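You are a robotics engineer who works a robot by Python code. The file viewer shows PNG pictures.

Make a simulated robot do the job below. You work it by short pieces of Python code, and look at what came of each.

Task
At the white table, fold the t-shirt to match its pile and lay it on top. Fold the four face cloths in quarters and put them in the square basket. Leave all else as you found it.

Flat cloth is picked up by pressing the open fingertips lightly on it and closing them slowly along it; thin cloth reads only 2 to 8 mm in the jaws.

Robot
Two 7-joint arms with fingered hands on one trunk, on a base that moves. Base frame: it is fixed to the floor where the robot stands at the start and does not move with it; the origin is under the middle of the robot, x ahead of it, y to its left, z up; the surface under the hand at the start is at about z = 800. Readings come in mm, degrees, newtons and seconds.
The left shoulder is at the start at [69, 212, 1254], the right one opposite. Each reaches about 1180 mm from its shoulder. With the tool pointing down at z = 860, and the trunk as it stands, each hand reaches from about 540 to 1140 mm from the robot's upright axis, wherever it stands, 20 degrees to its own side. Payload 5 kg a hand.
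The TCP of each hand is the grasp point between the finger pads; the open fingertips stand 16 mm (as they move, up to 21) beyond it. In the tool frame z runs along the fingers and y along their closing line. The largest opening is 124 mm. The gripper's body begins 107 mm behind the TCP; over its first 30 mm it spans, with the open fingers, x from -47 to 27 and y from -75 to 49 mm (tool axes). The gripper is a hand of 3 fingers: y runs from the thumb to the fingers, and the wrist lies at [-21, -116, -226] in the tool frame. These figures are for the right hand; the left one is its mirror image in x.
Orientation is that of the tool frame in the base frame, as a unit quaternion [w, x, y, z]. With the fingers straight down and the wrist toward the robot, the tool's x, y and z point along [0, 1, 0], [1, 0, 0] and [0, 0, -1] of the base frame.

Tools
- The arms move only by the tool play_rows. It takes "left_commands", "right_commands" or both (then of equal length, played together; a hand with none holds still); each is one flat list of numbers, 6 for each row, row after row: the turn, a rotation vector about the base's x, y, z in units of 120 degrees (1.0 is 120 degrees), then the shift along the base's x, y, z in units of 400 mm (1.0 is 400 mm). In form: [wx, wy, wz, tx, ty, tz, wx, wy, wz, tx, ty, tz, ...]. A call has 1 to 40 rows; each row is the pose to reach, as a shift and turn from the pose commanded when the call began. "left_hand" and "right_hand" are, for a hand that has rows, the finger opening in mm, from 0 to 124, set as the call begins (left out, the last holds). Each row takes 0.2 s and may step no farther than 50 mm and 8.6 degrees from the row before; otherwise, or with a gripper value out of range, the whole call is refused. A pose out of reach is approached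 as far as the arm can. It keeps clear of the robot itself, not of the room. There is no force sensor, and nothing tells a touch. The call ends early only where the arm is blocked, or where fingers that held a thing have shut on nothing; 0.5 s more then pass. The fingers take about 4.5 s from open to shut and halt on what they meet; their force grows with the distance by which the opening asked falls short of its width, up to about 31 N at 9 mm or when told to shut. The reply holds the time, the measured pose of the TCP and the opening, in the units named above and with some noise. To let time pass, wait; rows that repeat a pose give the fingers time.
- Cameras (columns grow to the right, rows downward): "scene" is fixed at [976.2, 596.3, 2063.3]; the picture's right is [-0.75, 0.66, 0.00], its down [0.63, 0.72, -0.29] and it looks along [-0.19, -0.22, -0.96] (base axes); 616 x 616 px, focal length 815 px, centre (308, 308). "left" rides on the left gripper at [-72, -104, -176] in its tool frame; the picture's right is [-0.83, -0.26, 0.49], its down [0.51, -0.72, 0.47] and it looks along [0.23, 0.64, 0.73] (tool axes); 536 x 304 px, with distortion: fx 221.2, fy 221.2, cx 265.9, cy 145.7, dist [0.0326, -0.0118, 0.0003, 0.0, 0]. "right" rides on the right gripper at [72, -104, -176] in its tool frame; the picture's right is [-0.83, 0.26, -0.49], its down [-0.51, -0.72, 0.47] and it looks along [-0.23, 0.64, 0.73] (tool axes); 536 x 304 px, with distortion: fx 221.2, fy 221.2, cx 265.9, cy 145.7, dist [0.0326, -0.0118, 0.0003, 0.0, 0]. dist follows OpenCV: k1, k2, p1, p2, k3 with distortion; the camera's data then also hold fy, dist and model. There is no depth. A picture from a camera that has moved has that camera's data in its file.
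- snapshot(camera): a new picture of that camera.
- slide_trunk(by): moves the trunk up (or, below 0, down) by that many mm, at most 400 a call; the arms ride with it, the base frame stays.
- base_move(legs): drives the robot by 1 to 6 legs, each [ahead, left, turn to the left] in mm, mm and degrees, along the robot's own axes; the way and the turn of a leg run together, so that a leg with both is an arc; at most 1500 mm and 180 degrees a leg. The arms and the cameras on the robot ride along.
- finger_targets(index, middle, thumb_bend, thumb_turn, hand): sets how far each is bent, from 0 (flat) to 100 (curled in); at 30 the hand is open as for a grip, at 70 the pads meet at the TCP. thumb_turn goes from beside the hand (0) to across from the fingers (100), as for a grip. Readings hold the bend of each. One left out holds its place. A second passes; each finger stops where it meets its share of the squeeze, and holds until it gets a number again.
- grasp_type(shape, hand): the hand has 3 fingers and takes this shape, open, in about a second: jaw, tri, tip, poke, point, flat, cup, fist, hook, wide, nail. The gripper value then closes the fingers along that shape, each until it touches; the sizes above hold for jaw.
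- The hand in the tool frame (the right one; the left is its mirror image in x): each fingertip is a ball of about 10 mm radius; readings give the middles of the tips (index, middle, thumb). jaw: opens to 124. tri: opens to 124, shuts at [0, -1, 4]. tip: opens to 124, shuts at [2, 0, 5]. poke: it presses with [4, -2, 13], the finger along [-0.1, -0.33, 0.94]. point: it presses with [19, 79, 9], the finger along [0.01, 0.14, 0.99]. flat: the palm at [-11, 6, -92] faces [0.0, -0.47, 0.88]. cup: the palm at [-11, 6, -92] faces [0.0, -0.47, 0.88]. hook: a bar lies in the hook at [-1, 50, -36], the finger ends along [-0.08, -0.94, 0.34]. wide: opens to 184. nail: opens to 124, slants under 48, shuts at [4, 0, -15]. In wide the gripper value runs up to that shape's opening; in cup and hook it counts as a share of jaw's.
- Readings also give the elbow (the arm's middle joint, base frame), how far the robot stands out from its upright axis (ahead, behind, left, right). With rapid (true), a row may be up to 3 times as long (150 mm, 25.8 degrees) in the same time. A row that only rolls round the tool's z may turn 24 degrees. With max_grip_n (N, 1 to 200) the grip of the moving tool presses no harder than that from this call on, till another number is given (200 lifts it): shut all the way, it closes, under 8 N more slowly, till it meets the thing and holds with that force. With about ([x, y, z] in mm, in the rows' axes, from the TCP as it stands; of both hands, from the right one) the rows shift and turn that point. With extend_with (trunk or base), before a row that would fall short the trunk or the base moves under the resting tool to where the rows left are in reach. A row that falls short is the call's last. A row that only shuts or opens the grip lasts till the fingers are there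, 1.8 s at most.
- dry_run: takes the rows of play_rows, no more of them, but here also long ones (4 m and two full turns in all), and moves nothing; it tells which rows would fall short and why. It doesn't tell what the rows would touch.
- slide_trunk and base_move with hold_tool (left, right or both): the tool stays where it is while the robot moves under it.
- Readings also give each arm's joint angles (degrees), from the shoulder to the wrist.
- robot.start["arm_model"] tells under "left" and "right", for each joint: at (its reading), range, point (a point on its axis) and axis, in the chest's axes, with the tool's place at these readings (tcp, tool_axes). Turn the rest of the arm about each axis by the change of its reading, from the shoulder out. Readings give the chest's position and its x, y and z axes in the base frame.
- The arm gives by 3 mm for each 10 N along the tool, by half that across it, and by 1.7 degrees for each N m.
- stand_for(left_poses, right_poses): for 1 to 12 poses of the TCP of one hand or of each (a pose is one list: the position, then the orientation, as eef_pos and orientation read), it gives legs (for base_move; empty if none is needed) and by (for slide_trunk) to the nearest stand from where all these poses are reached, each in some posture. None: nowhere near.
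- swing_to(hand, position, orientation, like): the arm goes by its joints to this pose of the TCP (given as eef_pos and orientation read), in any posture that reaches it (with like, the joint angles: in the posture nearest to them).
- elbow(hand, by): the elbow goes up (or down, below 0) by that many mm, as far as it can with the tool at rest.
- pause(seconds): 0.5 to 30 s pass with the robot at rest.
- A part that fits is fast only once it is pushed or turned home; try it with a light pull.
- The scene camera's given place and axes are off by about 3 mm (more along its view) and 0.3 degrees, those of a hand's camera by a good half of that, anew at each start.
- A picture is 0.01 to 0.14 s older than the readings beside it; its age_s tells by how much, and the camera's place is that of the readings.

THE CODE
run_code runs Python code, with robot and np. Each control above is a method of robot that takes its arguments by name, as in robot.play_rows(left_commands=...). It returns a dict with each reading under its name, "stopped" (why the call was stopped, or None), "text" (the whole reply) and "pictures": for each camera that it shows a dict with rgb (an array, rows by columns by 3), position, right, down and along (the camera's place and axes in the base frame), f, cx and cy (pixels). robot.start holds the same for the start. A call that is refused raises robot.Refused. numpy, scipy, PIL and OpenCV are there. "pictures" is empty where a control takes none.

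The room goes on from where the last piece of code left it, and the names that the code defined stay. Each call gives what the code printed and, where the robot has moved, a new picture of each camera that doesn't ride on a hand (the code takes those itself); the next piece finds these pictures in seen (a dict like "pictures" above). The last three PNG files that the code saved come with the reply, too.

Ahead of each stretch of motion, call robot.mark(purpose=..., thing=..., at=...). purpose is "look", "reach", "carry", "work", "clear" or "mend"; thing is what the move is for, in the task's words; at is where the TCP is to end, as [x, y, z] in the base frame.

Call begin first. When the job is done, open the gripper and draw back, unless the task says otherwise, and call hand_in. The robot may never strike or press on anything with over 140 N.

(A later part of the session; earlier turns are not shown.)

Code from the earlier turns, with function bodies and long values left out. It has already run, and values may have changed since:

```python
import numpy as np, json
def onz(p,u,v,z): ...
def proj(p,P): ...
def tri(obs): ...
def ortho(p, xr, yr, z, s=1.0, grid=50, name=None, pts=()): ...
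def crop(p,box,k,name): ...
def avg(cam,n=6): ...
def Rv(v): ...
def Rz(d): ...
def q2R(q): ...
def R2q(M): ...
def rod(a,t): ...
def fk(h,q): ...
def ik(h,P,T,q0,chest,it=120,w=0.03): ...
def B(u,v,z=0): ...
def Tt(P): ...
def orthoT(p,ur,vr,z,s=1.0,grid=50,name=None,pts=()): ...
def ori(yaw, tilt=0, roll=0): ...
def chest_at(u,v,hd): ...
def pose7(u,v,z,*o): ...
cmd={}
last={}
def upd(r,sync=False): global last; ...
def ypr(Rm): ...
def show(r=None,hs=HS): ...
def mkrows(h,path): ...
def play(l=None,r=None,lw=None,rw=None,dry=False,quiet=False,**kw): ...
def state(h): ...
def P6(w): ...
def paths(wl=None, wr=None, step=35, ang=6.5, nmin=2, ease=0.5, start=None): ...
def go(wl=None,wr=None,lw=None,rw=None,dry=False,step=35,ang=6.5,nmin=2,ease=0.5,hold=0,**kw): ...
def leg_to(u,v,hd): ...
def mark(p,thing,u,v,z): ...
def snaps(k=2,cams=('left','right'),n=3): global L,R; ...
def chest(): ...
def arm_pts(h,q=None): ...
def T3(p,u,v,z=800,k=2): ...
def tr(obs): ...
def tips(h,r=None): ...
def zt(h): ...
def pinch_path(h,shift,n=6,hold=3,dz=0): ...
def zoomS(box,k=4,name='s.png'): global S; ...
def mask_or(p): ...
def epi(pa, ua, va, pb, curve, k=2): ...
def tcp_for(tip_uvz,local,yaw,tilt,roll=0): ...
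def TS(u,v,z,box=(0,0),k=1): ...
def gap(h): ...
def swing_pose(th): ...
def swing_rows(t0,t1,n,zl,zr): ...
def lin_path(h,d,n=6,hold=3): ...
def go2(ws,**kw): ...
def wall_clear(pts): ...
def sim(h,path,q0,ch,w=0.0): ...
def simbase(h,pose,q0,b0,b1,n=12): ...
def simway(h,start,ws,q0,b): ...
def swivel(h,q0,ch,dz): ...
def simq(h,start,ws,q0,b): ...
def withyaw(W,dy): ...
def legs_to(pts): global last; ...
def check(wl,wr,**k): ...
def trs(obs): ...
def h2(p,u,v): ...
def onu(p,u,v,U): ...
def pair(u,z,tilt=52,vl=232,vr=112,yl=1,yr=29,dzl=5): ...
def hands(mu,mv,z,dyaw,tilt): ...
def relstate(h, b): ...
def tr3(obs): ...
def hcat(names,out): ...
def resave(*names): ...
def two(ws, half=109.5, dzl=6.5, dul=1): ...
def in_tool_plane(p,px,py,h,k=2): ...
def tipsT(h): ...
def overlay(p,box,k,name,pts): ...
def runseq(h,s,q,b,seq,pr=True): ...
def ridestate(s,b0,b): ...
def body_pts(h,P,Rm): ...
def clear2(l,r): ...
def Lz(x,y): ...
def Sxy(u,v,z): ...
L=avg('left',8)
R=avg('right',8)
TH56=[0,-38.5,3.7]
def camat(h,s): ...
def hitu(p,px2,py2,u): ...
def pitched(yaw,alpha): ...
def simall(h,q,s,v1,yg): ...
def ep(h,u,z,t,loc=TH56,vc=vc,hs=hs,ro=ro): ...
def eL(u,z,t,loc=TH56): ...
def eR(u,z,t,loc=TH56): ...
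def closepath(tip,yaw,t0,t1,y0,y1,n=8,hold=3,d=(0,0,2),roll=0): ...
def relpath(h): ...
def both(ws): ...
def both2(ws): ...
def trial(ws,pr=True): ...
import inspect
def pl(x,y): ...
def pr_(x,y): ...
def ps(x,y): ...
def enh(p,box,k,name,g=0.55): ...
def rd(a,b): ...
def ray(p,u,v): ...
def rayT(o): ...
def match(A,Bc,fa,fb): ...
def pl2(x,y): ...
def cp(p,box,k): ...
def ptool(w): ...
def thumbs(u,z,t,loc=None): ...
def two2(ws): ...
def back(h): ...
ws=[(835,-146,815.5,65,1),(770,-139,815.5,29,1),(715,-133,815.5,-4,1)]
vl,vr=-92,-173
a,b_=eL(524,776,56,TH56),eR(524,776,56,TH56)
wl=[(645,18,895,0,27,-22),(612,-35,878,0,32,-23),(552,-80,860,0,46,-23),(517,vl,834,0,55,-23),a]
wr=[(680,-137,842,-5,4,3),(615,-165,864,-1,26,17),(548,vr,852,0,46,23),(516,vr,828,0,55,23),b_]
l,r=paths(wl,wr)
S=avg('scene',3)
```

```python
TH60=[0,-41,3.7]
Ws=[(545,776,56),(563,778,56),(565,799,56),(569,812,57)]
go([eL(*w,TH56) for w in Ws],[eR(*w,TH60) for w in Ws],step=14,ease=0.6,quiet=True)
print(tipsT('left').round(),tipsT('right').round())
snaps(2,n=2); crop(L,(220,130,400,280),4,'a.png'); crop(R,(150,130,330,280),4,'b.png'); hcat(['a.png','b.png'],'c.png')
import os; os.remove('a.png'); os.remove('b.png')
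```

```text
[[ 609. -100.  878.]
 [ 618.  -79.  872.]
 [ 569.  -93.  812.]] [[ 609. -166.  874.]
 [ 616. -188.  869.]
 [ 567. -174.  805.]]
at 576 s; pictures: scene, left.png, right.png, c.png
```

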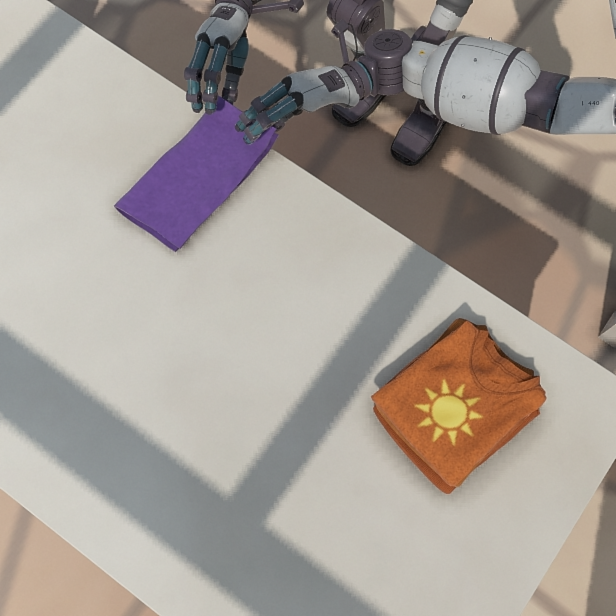

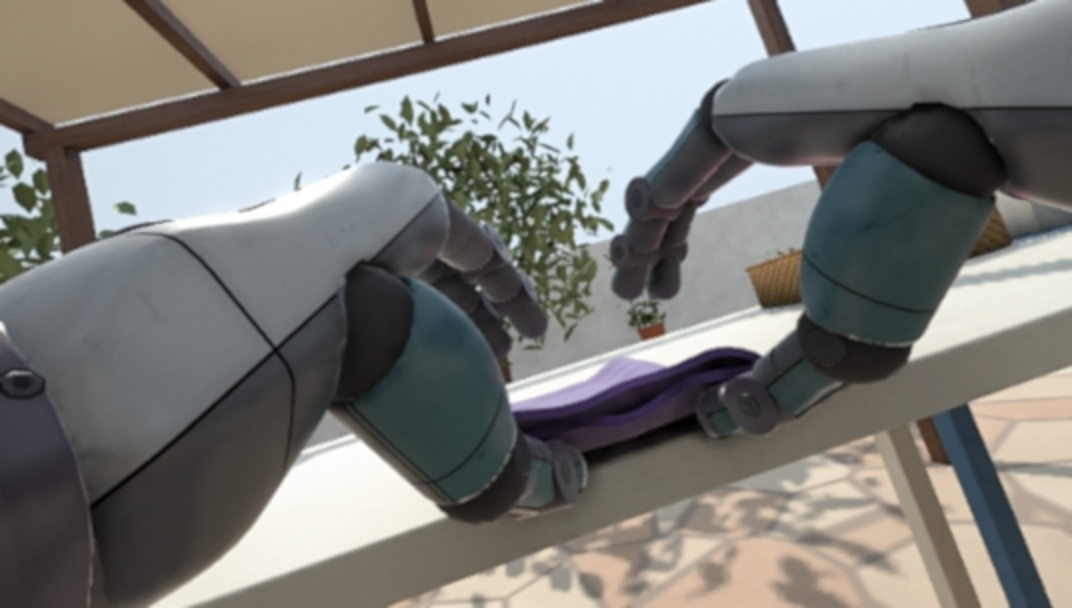

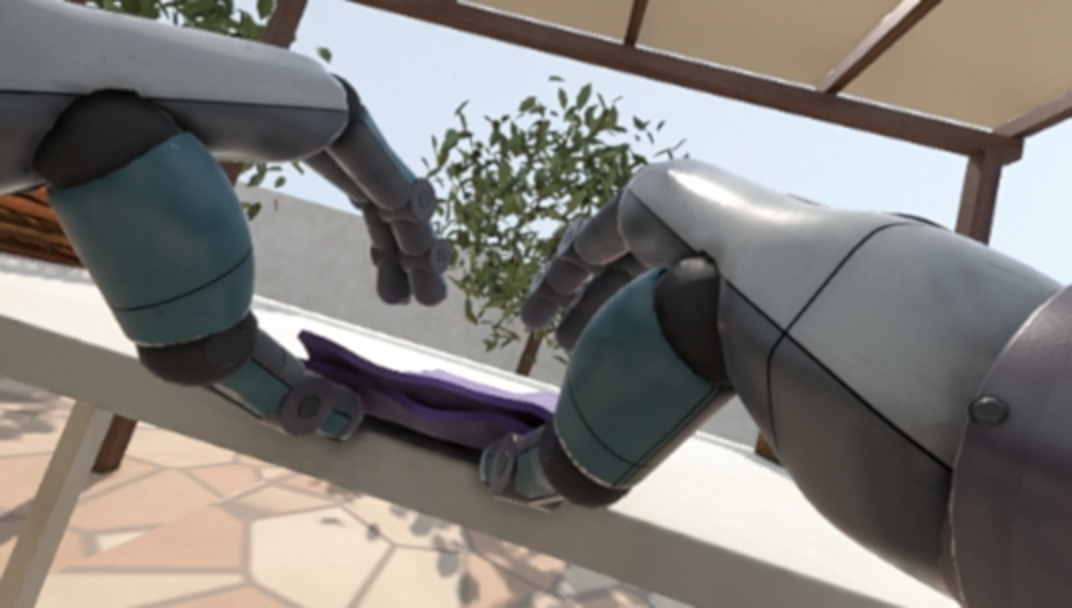

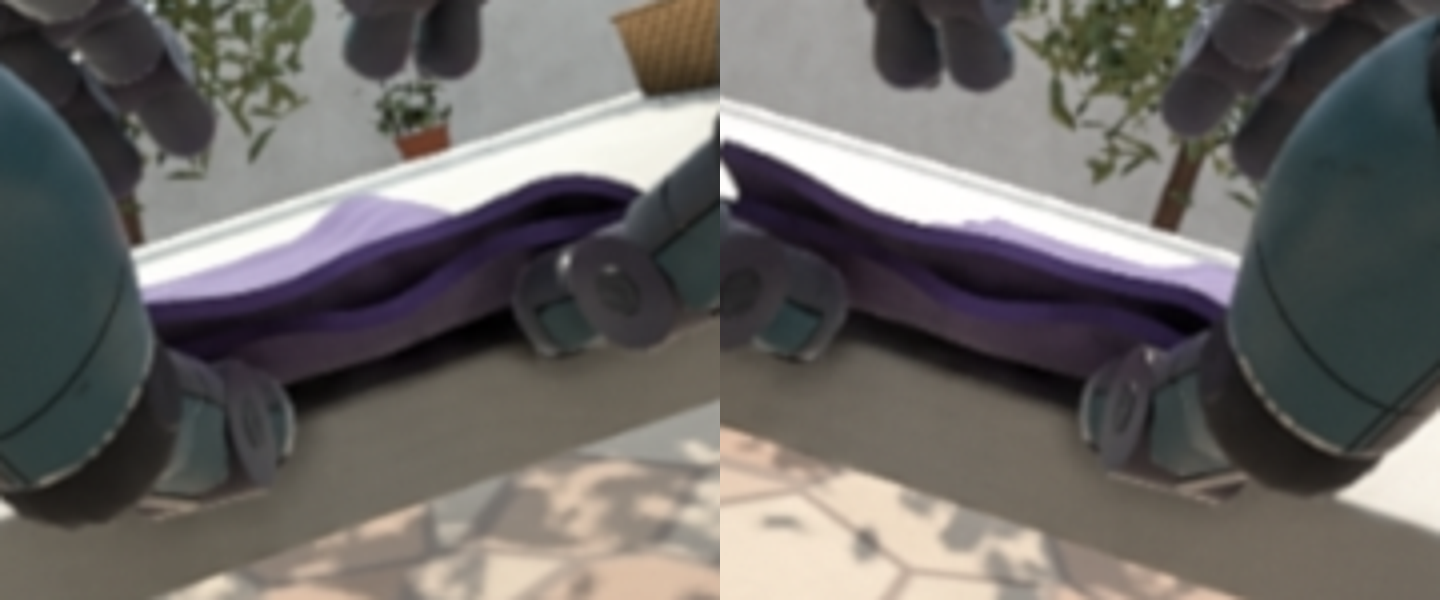

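```python
play(closepath((569,vl,812),0,57,55,-38.5,-15,roll=-23),closepath((568,vr,805.5),0,57,55,-41,-15,roll=23),lw=0,rw=0)
print(gap('left'),gap('right'),state('left').round(1),state('right').round(1))
snaps(2,n=2); S=avg('scene',3); orthoT(S,(520,880),(-320,40),806,2.5,20,'o1.png')
```

```text
t 578.9 stopped None robot [ -30. -131.] -0.4 chest z 1260.7
  left [575.1 -91.1 828.2] [ -0.4  55.2 -22.6] err [ 0.5 -0.7 -0.2] w 0.0 bend [68.0, 71.0, 70.0, 100.0] 
     tips [[-5.1, 3.8, 4.8], [16.1, 5.1, 5.6], [1.1, -16.4, 5.2]] q [ 69.  50. -97. 122. -63. -66. 124.]
  right [ 573.1 -175.9  822.2] [-0.4 55.2 23.3] err [-0.5 -1.4  0.3] w 8.3 bend [72.0, 72.0, 60.0, 100.0] 
     tips [[8.7, -1.9, 3.8], [-15.4, 1.5, 3.3], [1.2, -24.5, 2.2]] q [  88.   45. -120.  121.  -59.  -79.  132.]
[21.1 26.2] [23.9 30.9] [574.6 -90.4 828.4   0.   55.  -23. ] [ 573.6 -174.6  821.9   -0.    55.    23. ]
at 579 s; pictures: scene, left.png, right.png, o1.png
```

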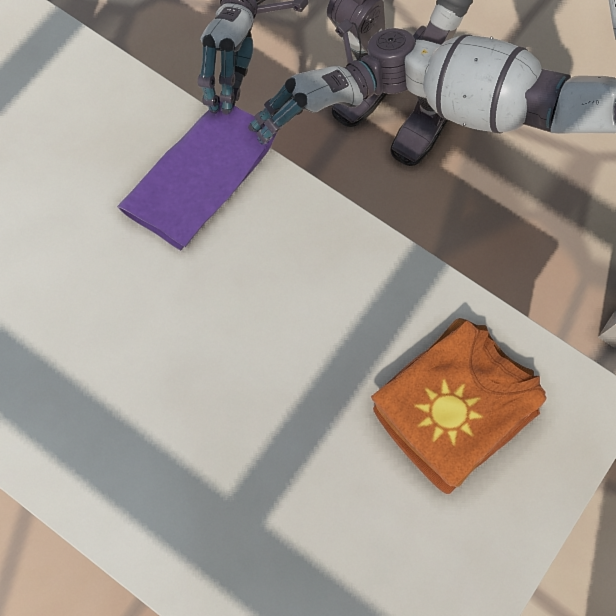

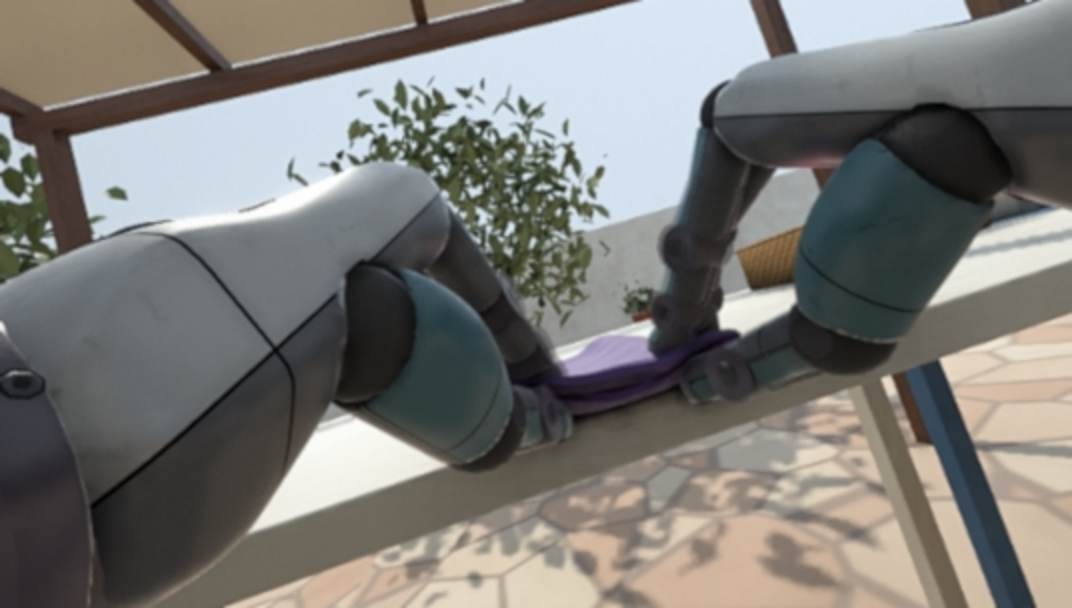

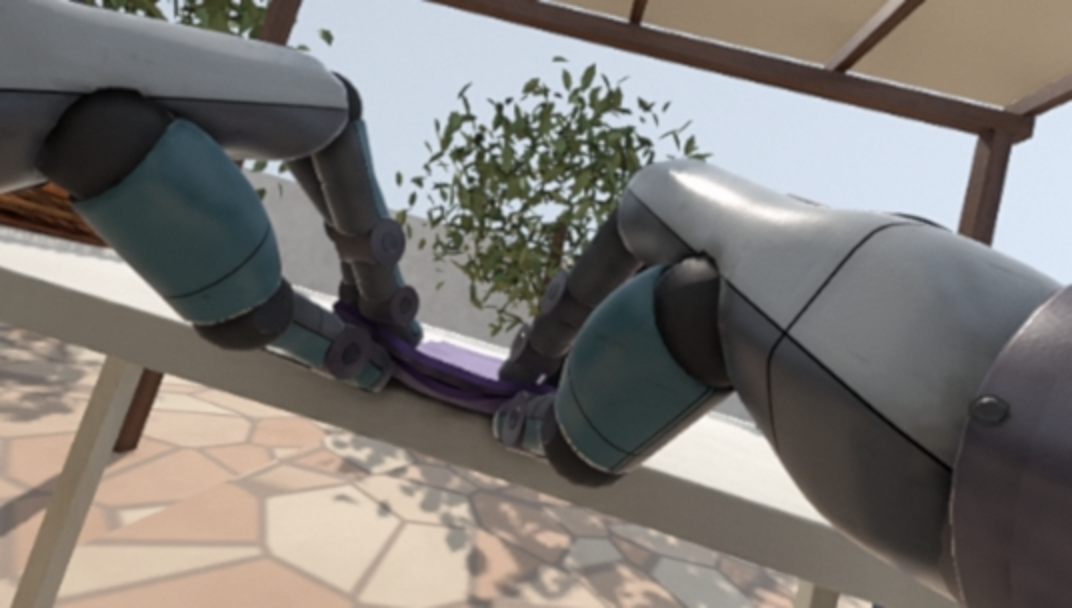

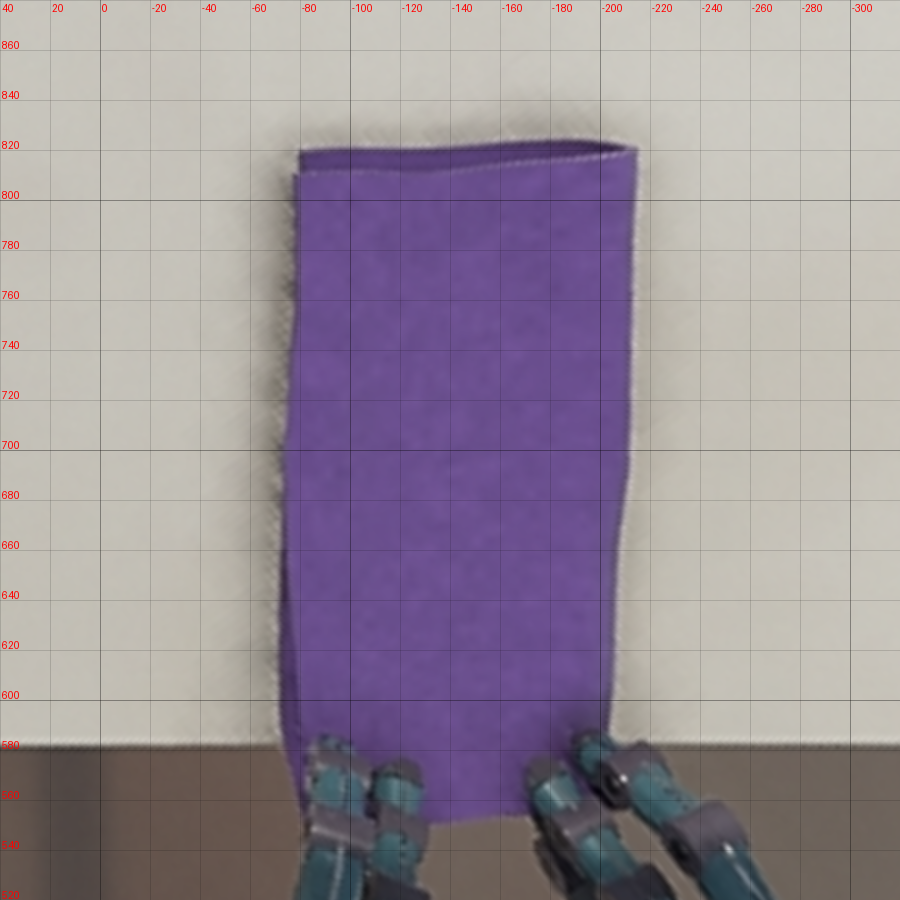

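```python
dv=-84.2
ws=[(578,-90.5,848,54,0),(598,-91,883,44,0),(638,-93,911,29,0),(686,-95,918,12,0),(730,-97,904,-3,0),(763,-98,875,-17,0),(783,-98.5,852,-26,0)]
wl,wr=both2(ws); check(wl,wr,step=26,ang=6); l,r=paths(wl,wr,step=26,ang=6); print(clear2(l,r))
d=go(wl,wr,dry=True,step=26,ang=6)
if 'every row is in reach' in d['text']:
    mark('work','face cloth',*wr[-1][:3])
    go(wl,wr,step=26,ang=6,ease=0.6); print(gap('left'),gap('right'),tipsT('left').round(),tipsT('right').round())
    snaps(2,n=2); S=avg('scene',3); orthoT(S,(560,920),(-320,40),806,2.5,20,'o1.png')
```

```text
left 15 err 0.0 wall 161 j4 130.0 q [106.  34. -94.  81.  86. -56.  60.] elb [ 454.  311. 1173.]
right 15 err 0.0 wall 906 j4 129.0 q [ 123.   28. -124.   80.  108.  -39.   55.] elb [ 470. -547. 1283.]
cams 89
29
every row is in reach
left fingertips at the last pose, as now bent (base frame): [[791.0, 63.0, 850.0], [782.0, 85.0, 842.0], [771.0, 66.0, 856.0]]
right fingertips at the last pose, as now bent (base frame): [[799.0, -1.0, 848.0], [802.0, -23.0, 837.0], [782.0, -13.0, 853.0]]
t 582.7 stopped None robot [ -30. -131.] -0.4 chest z 1260.1
  left [783.6 -99.6 852.1] [ -0.3 -25.9 -23.1] err [ 0.6 -1.1  0.1] w 0.0 bend [70.0, 72.0, 70.0, 100.0] 
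     tips [[-8.7, 2.8, 4.4], [16.3, 3.0, 1.9], [-1.6, -16.2, 5.7]] q [105.  34. -94.  81.  85. -57.  60.]
  right [ 781.8 -183.2  845.5] [  0.1 -26.1  23. ] err [-0.2 -0.5  0. ] w 0.0 bend [72.0, 72.0, 61.0, 100.0] 
     tips [[8.3, -3.1, 2.7], [-15.1, -0.3, 3.2], [0.0, -22.3, 2.6]] q [ 119.   30. -117.   80.  102.  -44.   56.]
[20.3 26.5] [20.9 26.7] [[ 786. -109.  850.]
 [ 783.  -85.  843.]
 [ 767. -103.  855.]] [[ 779. -175.  848.]
 [ 778. -196.  838.]
 [ 761. -182.  853.]]
at 583 s; pictures: scene, left.png, right.png, o1.png
```

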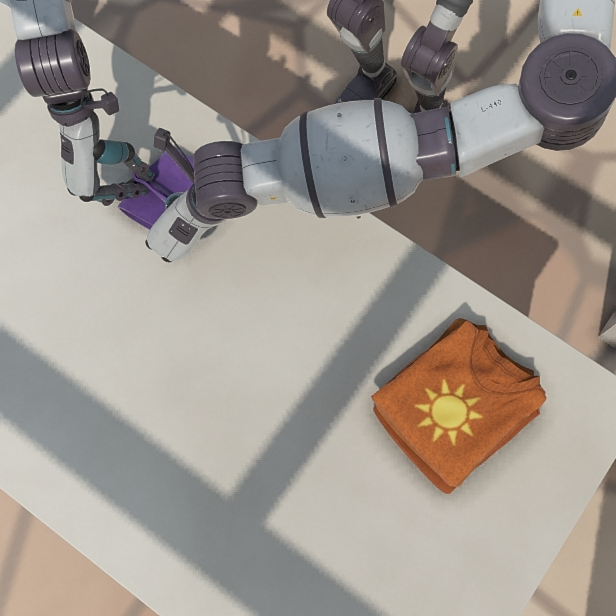

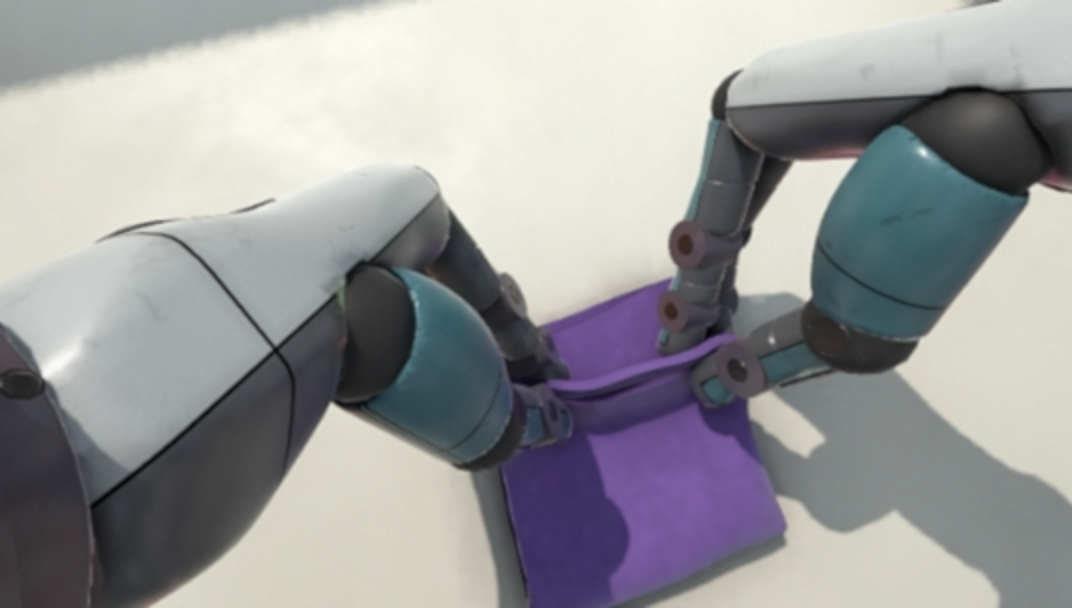

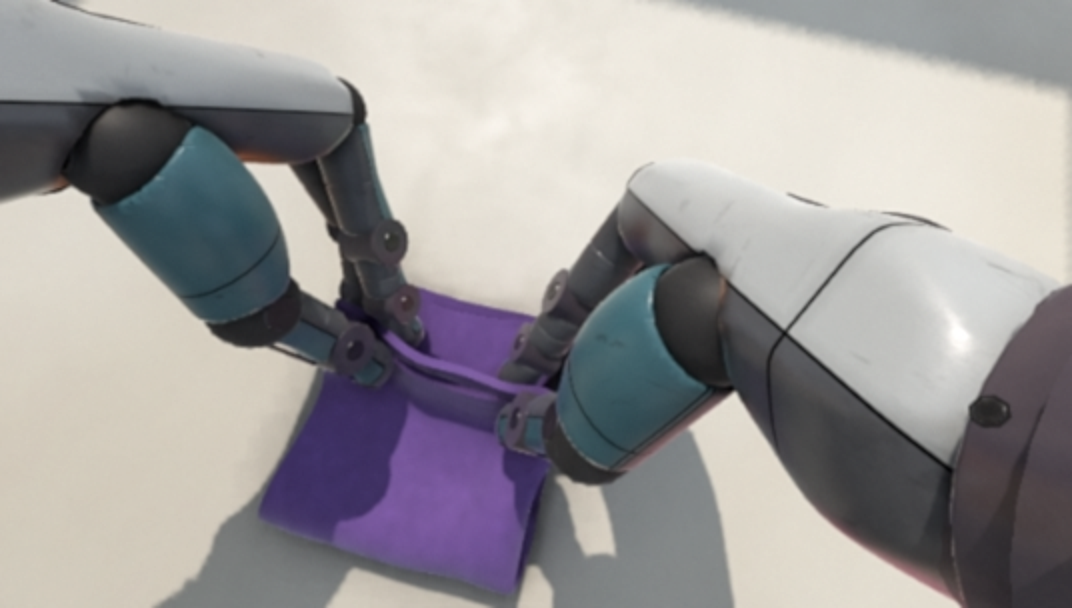

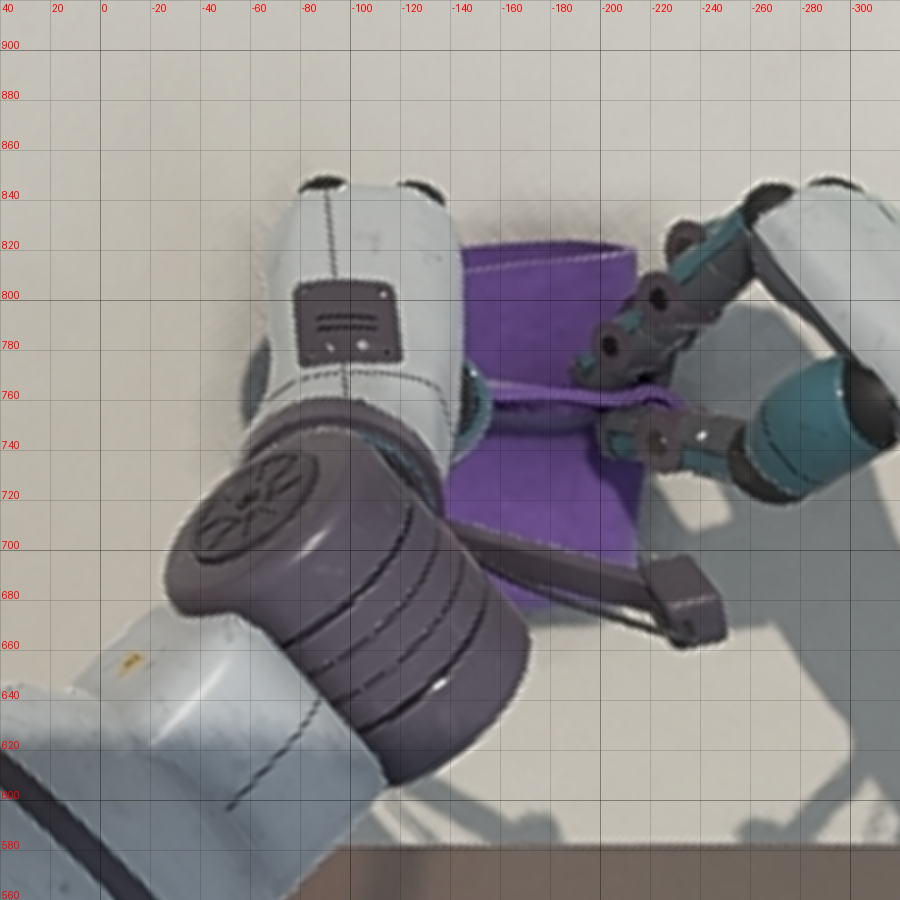

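```python
wl,wr=both2([(798,-99,848,-30,0)])
go(wl,wr,step=12,ease=1,quiet=True)
mark('clear','face cloth',810,-183,848)
play(relpath('left'),relpath('right'),lw=34,rw=34)
print(tipsT('left').round(),tipsT('right').round())
snaps(2,n=2); S=avg('scene',3); orthoT(S,(560,920),(-320,40),812,2.5,20,'o1.png')
```

```text
t 586.0 stopped None robot [ -31. -131.] -0.4 chest z 1259.9
  left [810.2 -99.8 854.1] [ -0.1 -29.9 -23.1] err [ 0.2 -0.8  0.1] w 34.1 bend [59.0, 59.0, 59.0, 100.0] 
     tips [[-8.0, 27.2, 5.0], [15.8, 26.2, 5.6], [0.3, -27.9, 3.6]] q [105.  29. -92.  71.  91. -61.  53.]
  right [ 808.3 -184.2  848. ] [ -0.1 -30.3  23. ] err [-0.7 -1.   0.5] w 34.6 bend [59.0, 59.0, 59.0, 100.0] 
     tips [[9.2, 25.9, 4.7], [-14.7, 26.9, 4.9], [0.6, -28.2, 3.3]] q [ 116.   27. -113.   71.  108.  -50.   49.]
[[ 833. -109.  839.]
 [ 827.  -88.  831.]
 [ 784. -101.  865.]] [[ 830. -174.  834.]
 [ 826. -196.  826.]
 [ 783. -182.  860.]]
at 586 s; pictures: scene, left.png, right.png, o1.png
```

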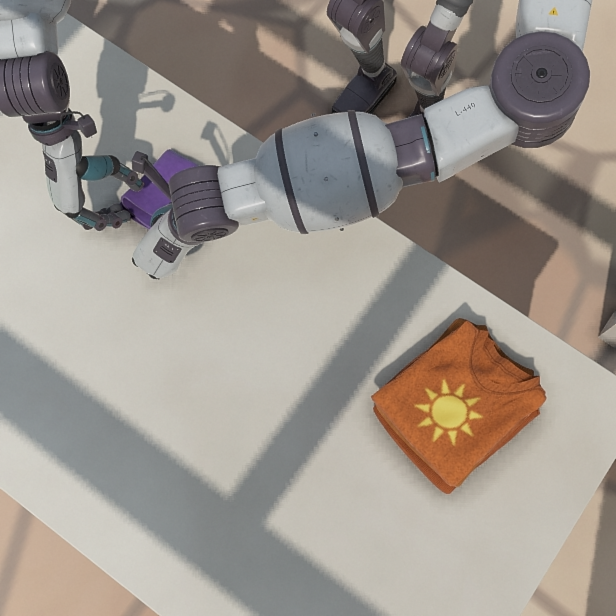

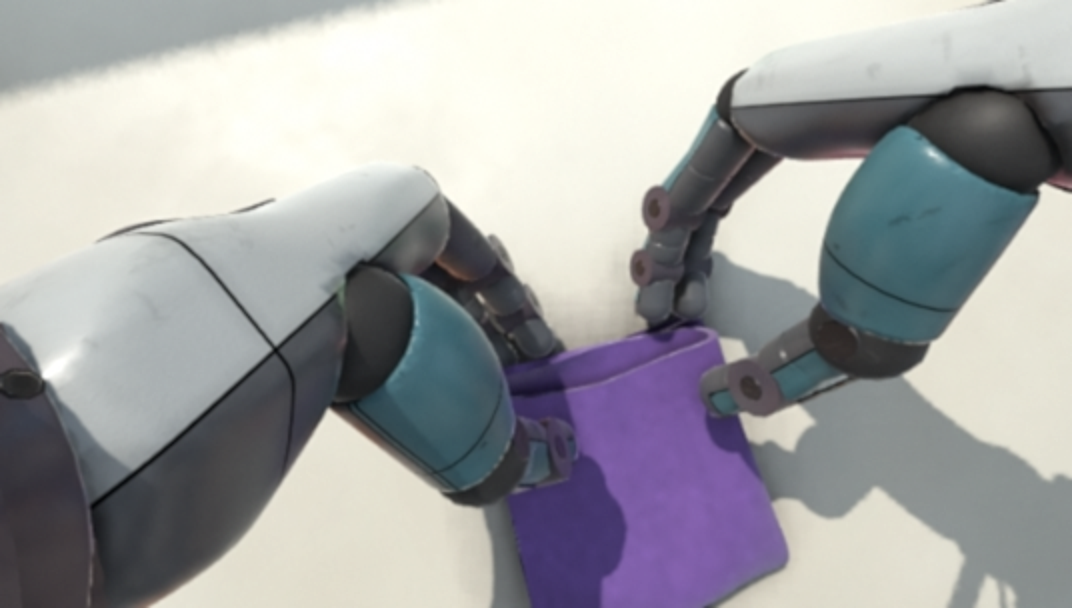

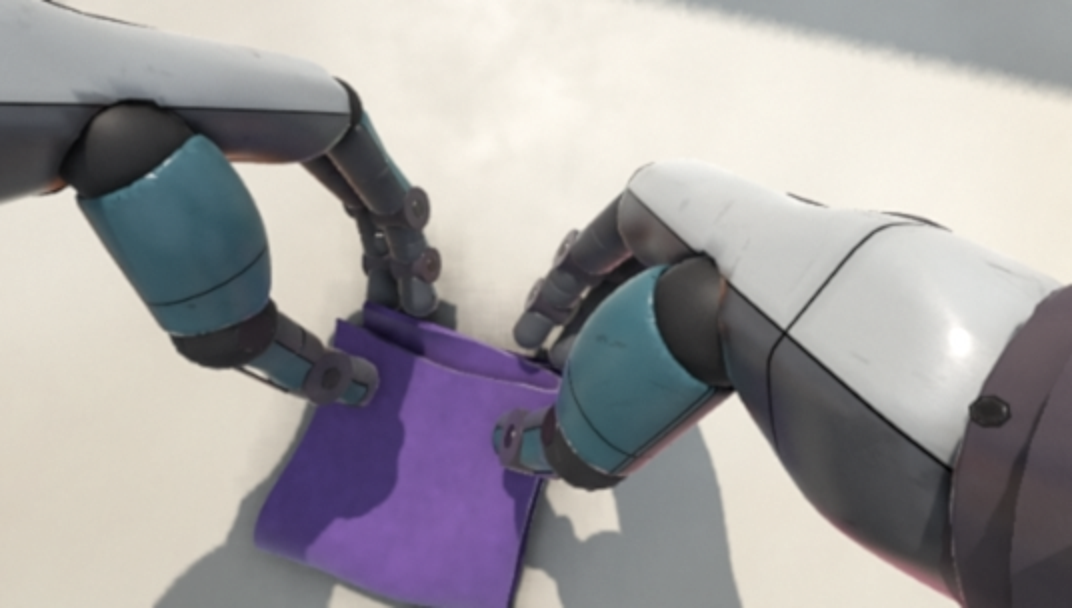

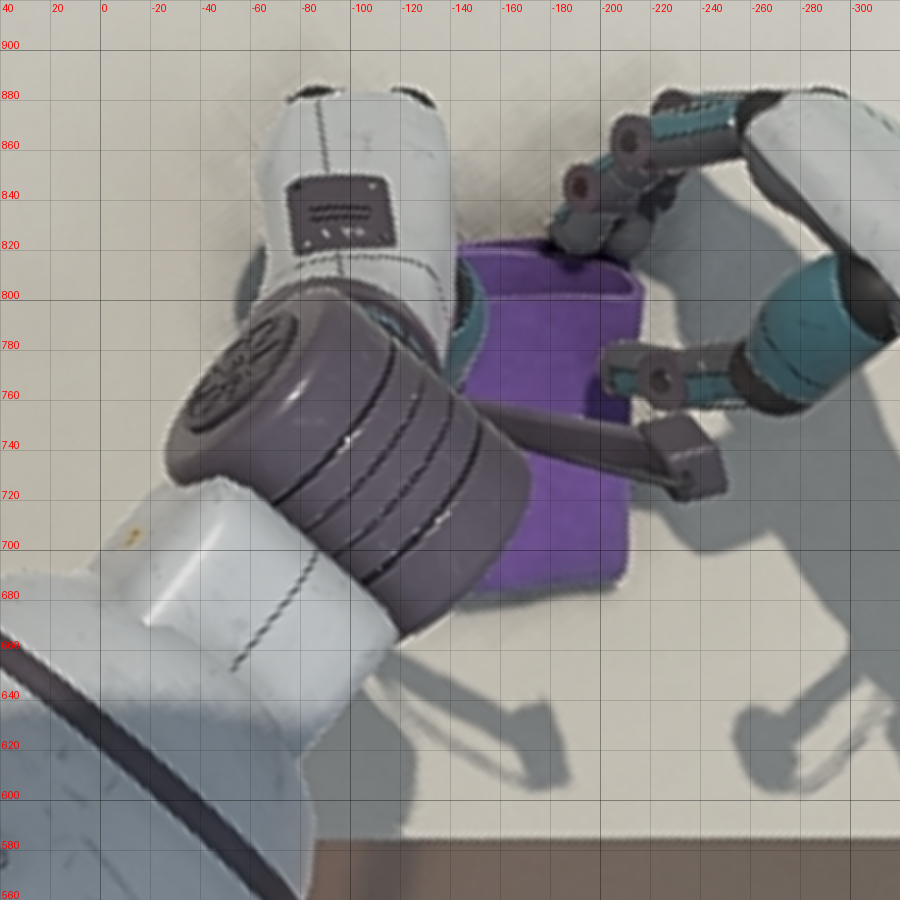

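```python
wl=[(822,-99,856,0,-22,-23),(822,-98,885,-8,-12,-17),(790,-125,895,-52,0,-5),(762,-149.5,862,-90,1,0),(762,-149.5,829.5,-90,1,0)]
wr=[(821,-184,850,0,-22,23),(818,-215,885,0,-10,23),(750,-290,905,0,12,22),(670,-310,900,0,26,20),(670,-310,900,0,26,20)]
check(wl,wr,step=28,ang=7); l,r=paths(wl,wr,step=28,ang=7); print(clear2(l,r))
res=sim('left',l,last['left_joint angles'],chest()); print(np.array([x[0] for x in res])[::2].round().astype(int).tolist())
d=go(wl,wr,dry=True,step=28,ang=7)
q=res[-1][0]
print(simq('left',np.r_[wl[-1]],[(700,-135,829.5,-48,1),(650,-120,829.5,2,1)],q,(-30,-131,-0.4)))
```

```text
left 22 err 0.0 wall 349 j4 86.0 q [ 99.  28. -87.  74. 107. -55. -54.] elb [ 464.  269. 1126.]
right 22 err 0.0 wall 961 j4 124.0 q [ 104.   64. -106.  124.   -5.  -43.  112.] elb [ 262. -762. 1190.]
cams 90
30
[[105, 30, -92, 73, 88, -59, 55], [106, 32, -93, 78, 82, -53, 58], [108, 33, -94, 82, 77, -52, 54], [109, 34, -95, 83, 75, -50, 45], [109, 34, -95, 85, 77, -47, 32], [108, 34, -94, 86, 82, -45, 15], [107, 34, -93, 85, 90, -45, -3], [105, 32, -90, 82, 99, -49, -25], [103, 30, -87, 79, 105, -54, -43], [102, 29, -86, 77, 107, -57, -51], [100, 28, -87, 75, 107, -56, -53]]
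every row is in reach
left fingertips at the last pose, as now bent (base frame): [[774.0, -10.0, 826.0], [798.0, -4.0, 826.0], [770.0, 45.0, 827.0]]
right fingertips at the last pose, as now bent (base frame): [[742.0, -144.0, 910.0], [751.0, -165.0, 903.0], [697.0, -163.0, 886.0]]
(array([ 94.85009853,  35.09171153, -91.45579639, 114.6093826 ,
        30.44094668, -81.82116195,  87.63517846]), {'err': 0.0, 'wall': 303, 'j4': 114, 'j6': (-81, -38), 'j2': 29, 'elb': [429.0, 326.0, 1104.0]})
at 586 s; pictures: scene
```

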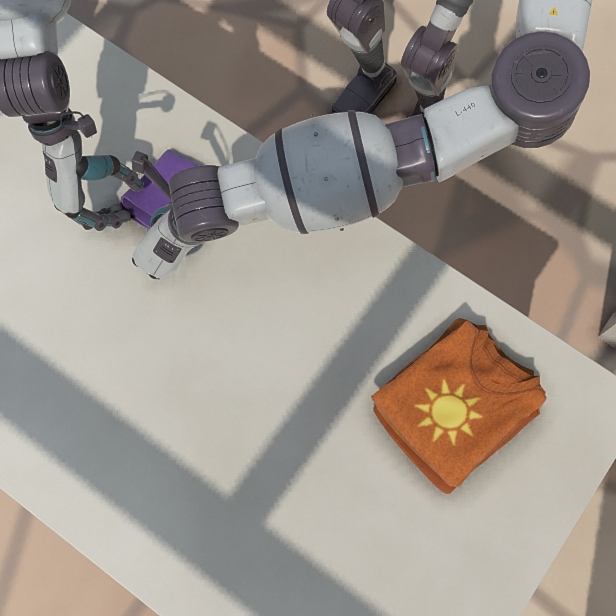

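```python
mark('reach','face cloth',762,-149.5,829.5)
go(wl[:-1],wr[:-1],lw=44,rw=72,step=28,ang=7,ease=0.9)
snaps(2,n=3); S=avg('scene',3); orthoT(S,(600,900),(-290,10),816,3,20,'o1.png')
```

```text
t 590.7 stopped None robot [ -30. -131.] -0.4 chest z 1260.6
  left [ 761.5 -150.5  862.4] [-90.1   1.1  -0.2] err [-0.5 -1.   0.4] w 43.5 bend [56.0, 56.0, 56.0, 100.0] 
     tips [[-8.0, 30.6, 5.0], [16.2, 31.8, 5.6], [-0.2, -33.0, 2.6]] q [101.  28. -85.  76. 107. -58. -52.]
  right [ 669.4 -311.5  900.9] [-0.2 25.9 20.2] err [-0.6 -1.5  0.9] w 69.6 bend [47.0, 47.0, 48.0, 100.0] 
     tips [[9.2, 45.2, 5.2], [-15.7, 44.6, 4.8], [0.3, -45.3, 3.6]] q [ 102.   65. -105.  124.   -5.  -42.  112.]
at 591 s; pictures: scene, left.png, right.png, o1.png
```

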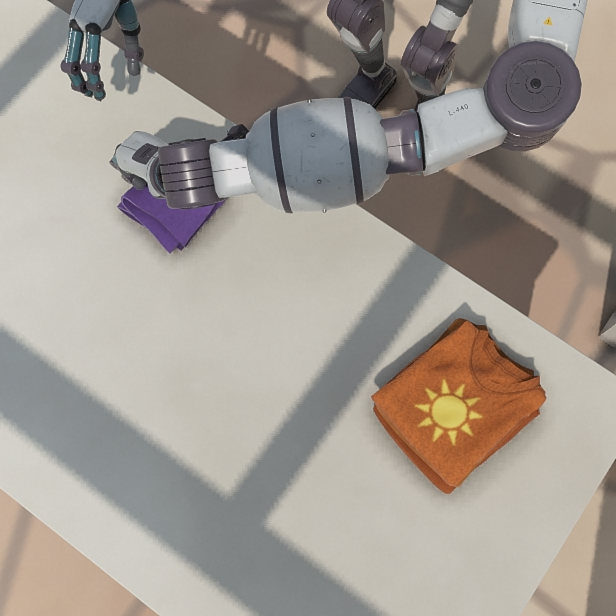

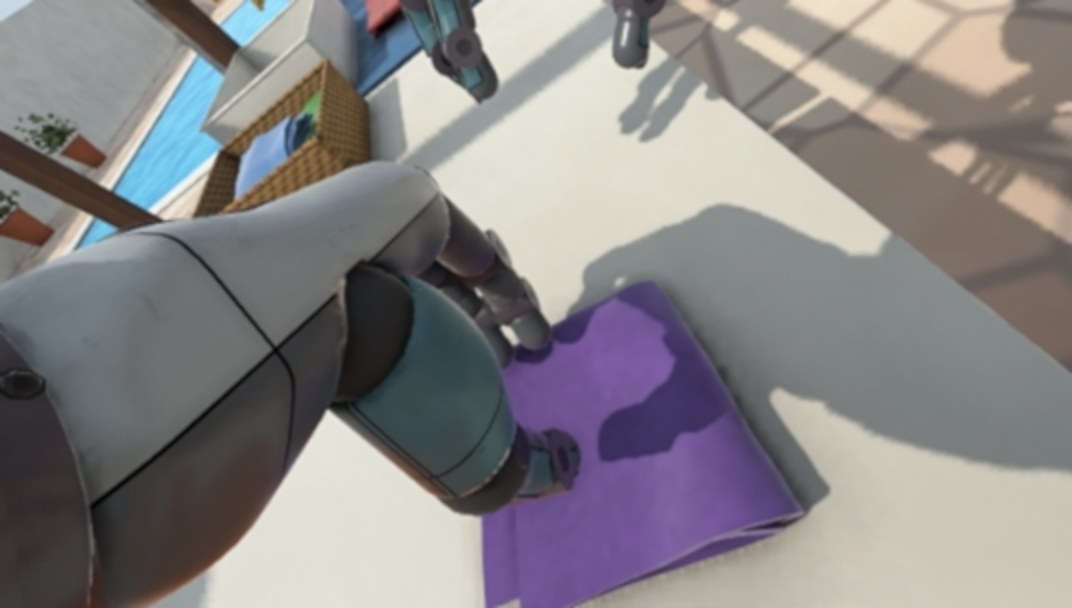

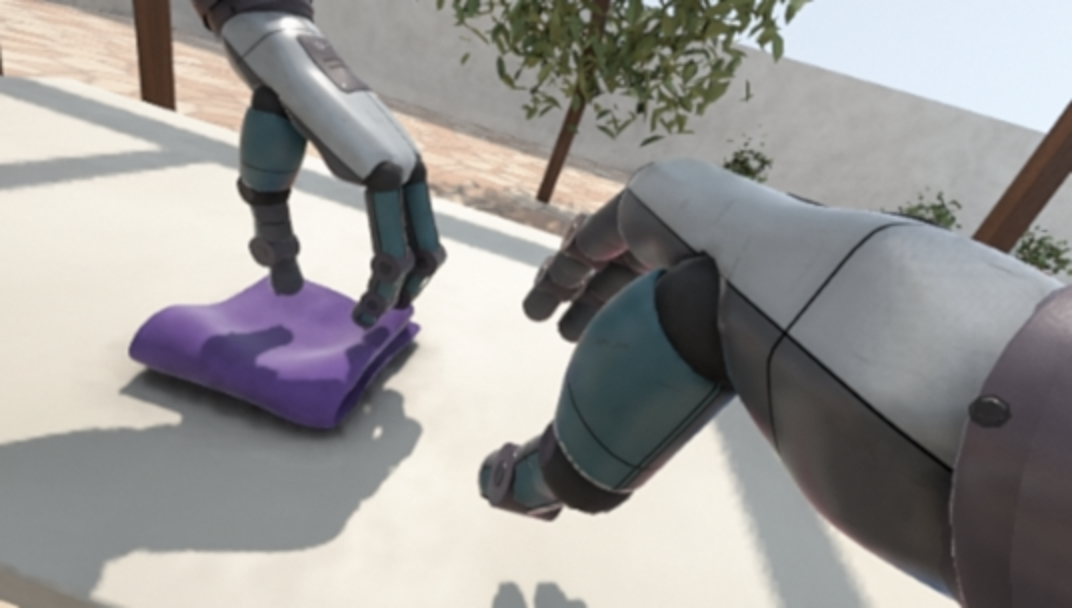

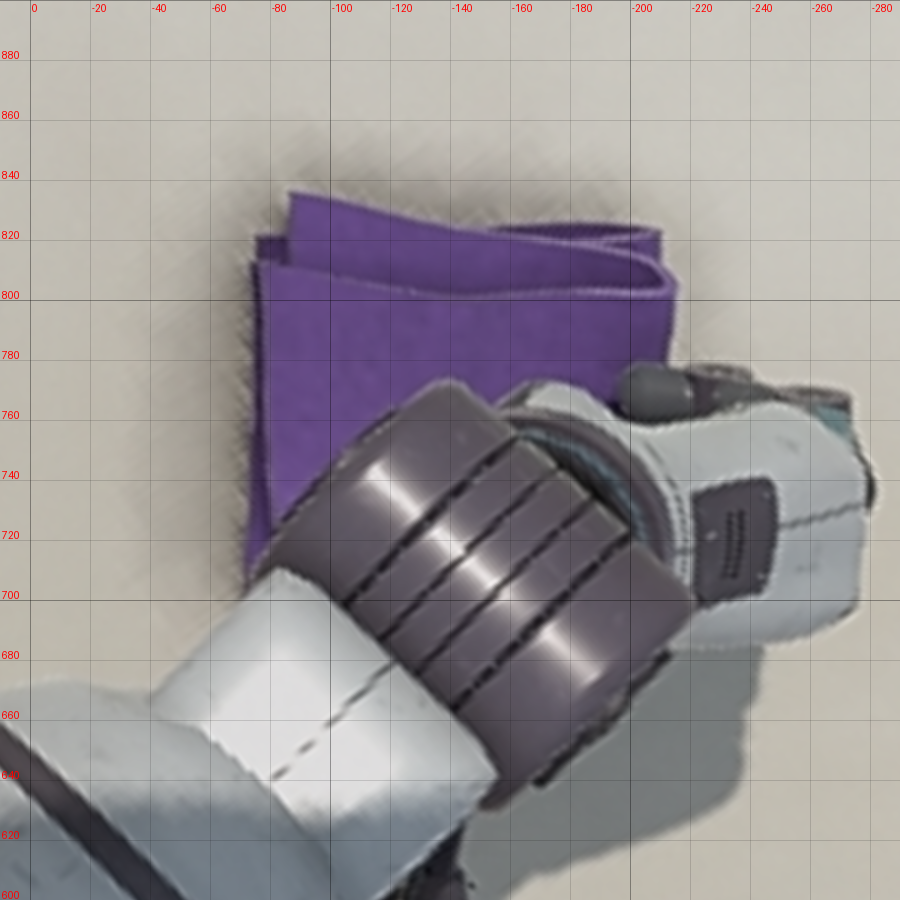

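```python
go([(762,-149.5,829,-90,1,0)],None,step=14,ease=1,hold=1); print(tipsT('left').round(1))
```

```text
t 591.8 stopped None robot [ -31. -131.] -0.4 chest z 1259.7
  left [ 761.6 -150.7  833.4] [-90.    1.1   0.2] err [-0.4 -1.2  4.4] w 44.0 bend [56.0, 56.0, 56.0, 100.0] 
     tips [[-8.0, 31.3, 5.4], [16.2, 31.8, 5.6], [-0.2, -33.0, 2.6]] q [ 99.  28. -86.  75. 107. -56. -54.]
[[ 753.7 -182.1  828.5]
 [ 777.9 -182.6  828.5]
 [ 761.4 -117.8  830.2]]
at 592 s; pictures: scene
```

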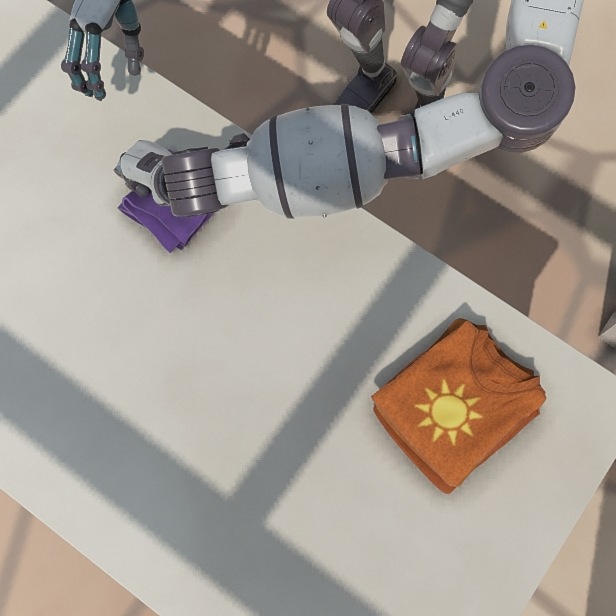

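```python
ws=[(730,-138,830.3,-58,1),(695,-126,830.3,-25,1),(662,-117,830.3,2,1)]
check(ws,None,step=20,ang=5); l,r=paths(ws,None,step=20,ang=5); print(clear2(l,[cmd['right']]))
d=go(ws,None,dry=True,step=20,ang=5)
if 'every row is in reach' in d['text']:
    mark('work','face cloth',636,-117,830)
    go(ws,None,step=20,ang=5.5,ease=0.7)
    snaps(2,n=3); S=avg('scene',3); orthoT(S,(500,800),(-290,10),812,3,20,'o1.png')
```

```text
left 19 err 0.0 wall 309 j4 113.0 q [ 95.  36. -91. 113.  31. -81.  86.] elb [ 426.  325. 1105.]
69
every row is in reach
left fingertips at the last pose, as now bent (base frame): [[705.0, 29.0, 826.0], [699.0, 52.0, 826.0], [640.0, 20.0, 827.0]]
t 595.8 stopped None robot [ -31. -131.] -0.4 chest z 1259.3
  left [ 662.8 -117.7  833.2] [ 1.7  1.2 -0.2] err [ 0.8 -0.7  2.9] w 45.3 bend [56.0, 56.0, 55.0, 100.0] 
     tips [[-8.3, 31.5, 4.1], [14.9, 31.7, 4.5], [-0.2, -33.0, 2.6]] q [ 95.  36. -90. 113.  31. -81.  85.]
at 596 s; pictures: scene, left.png, right.png, o1.png
```

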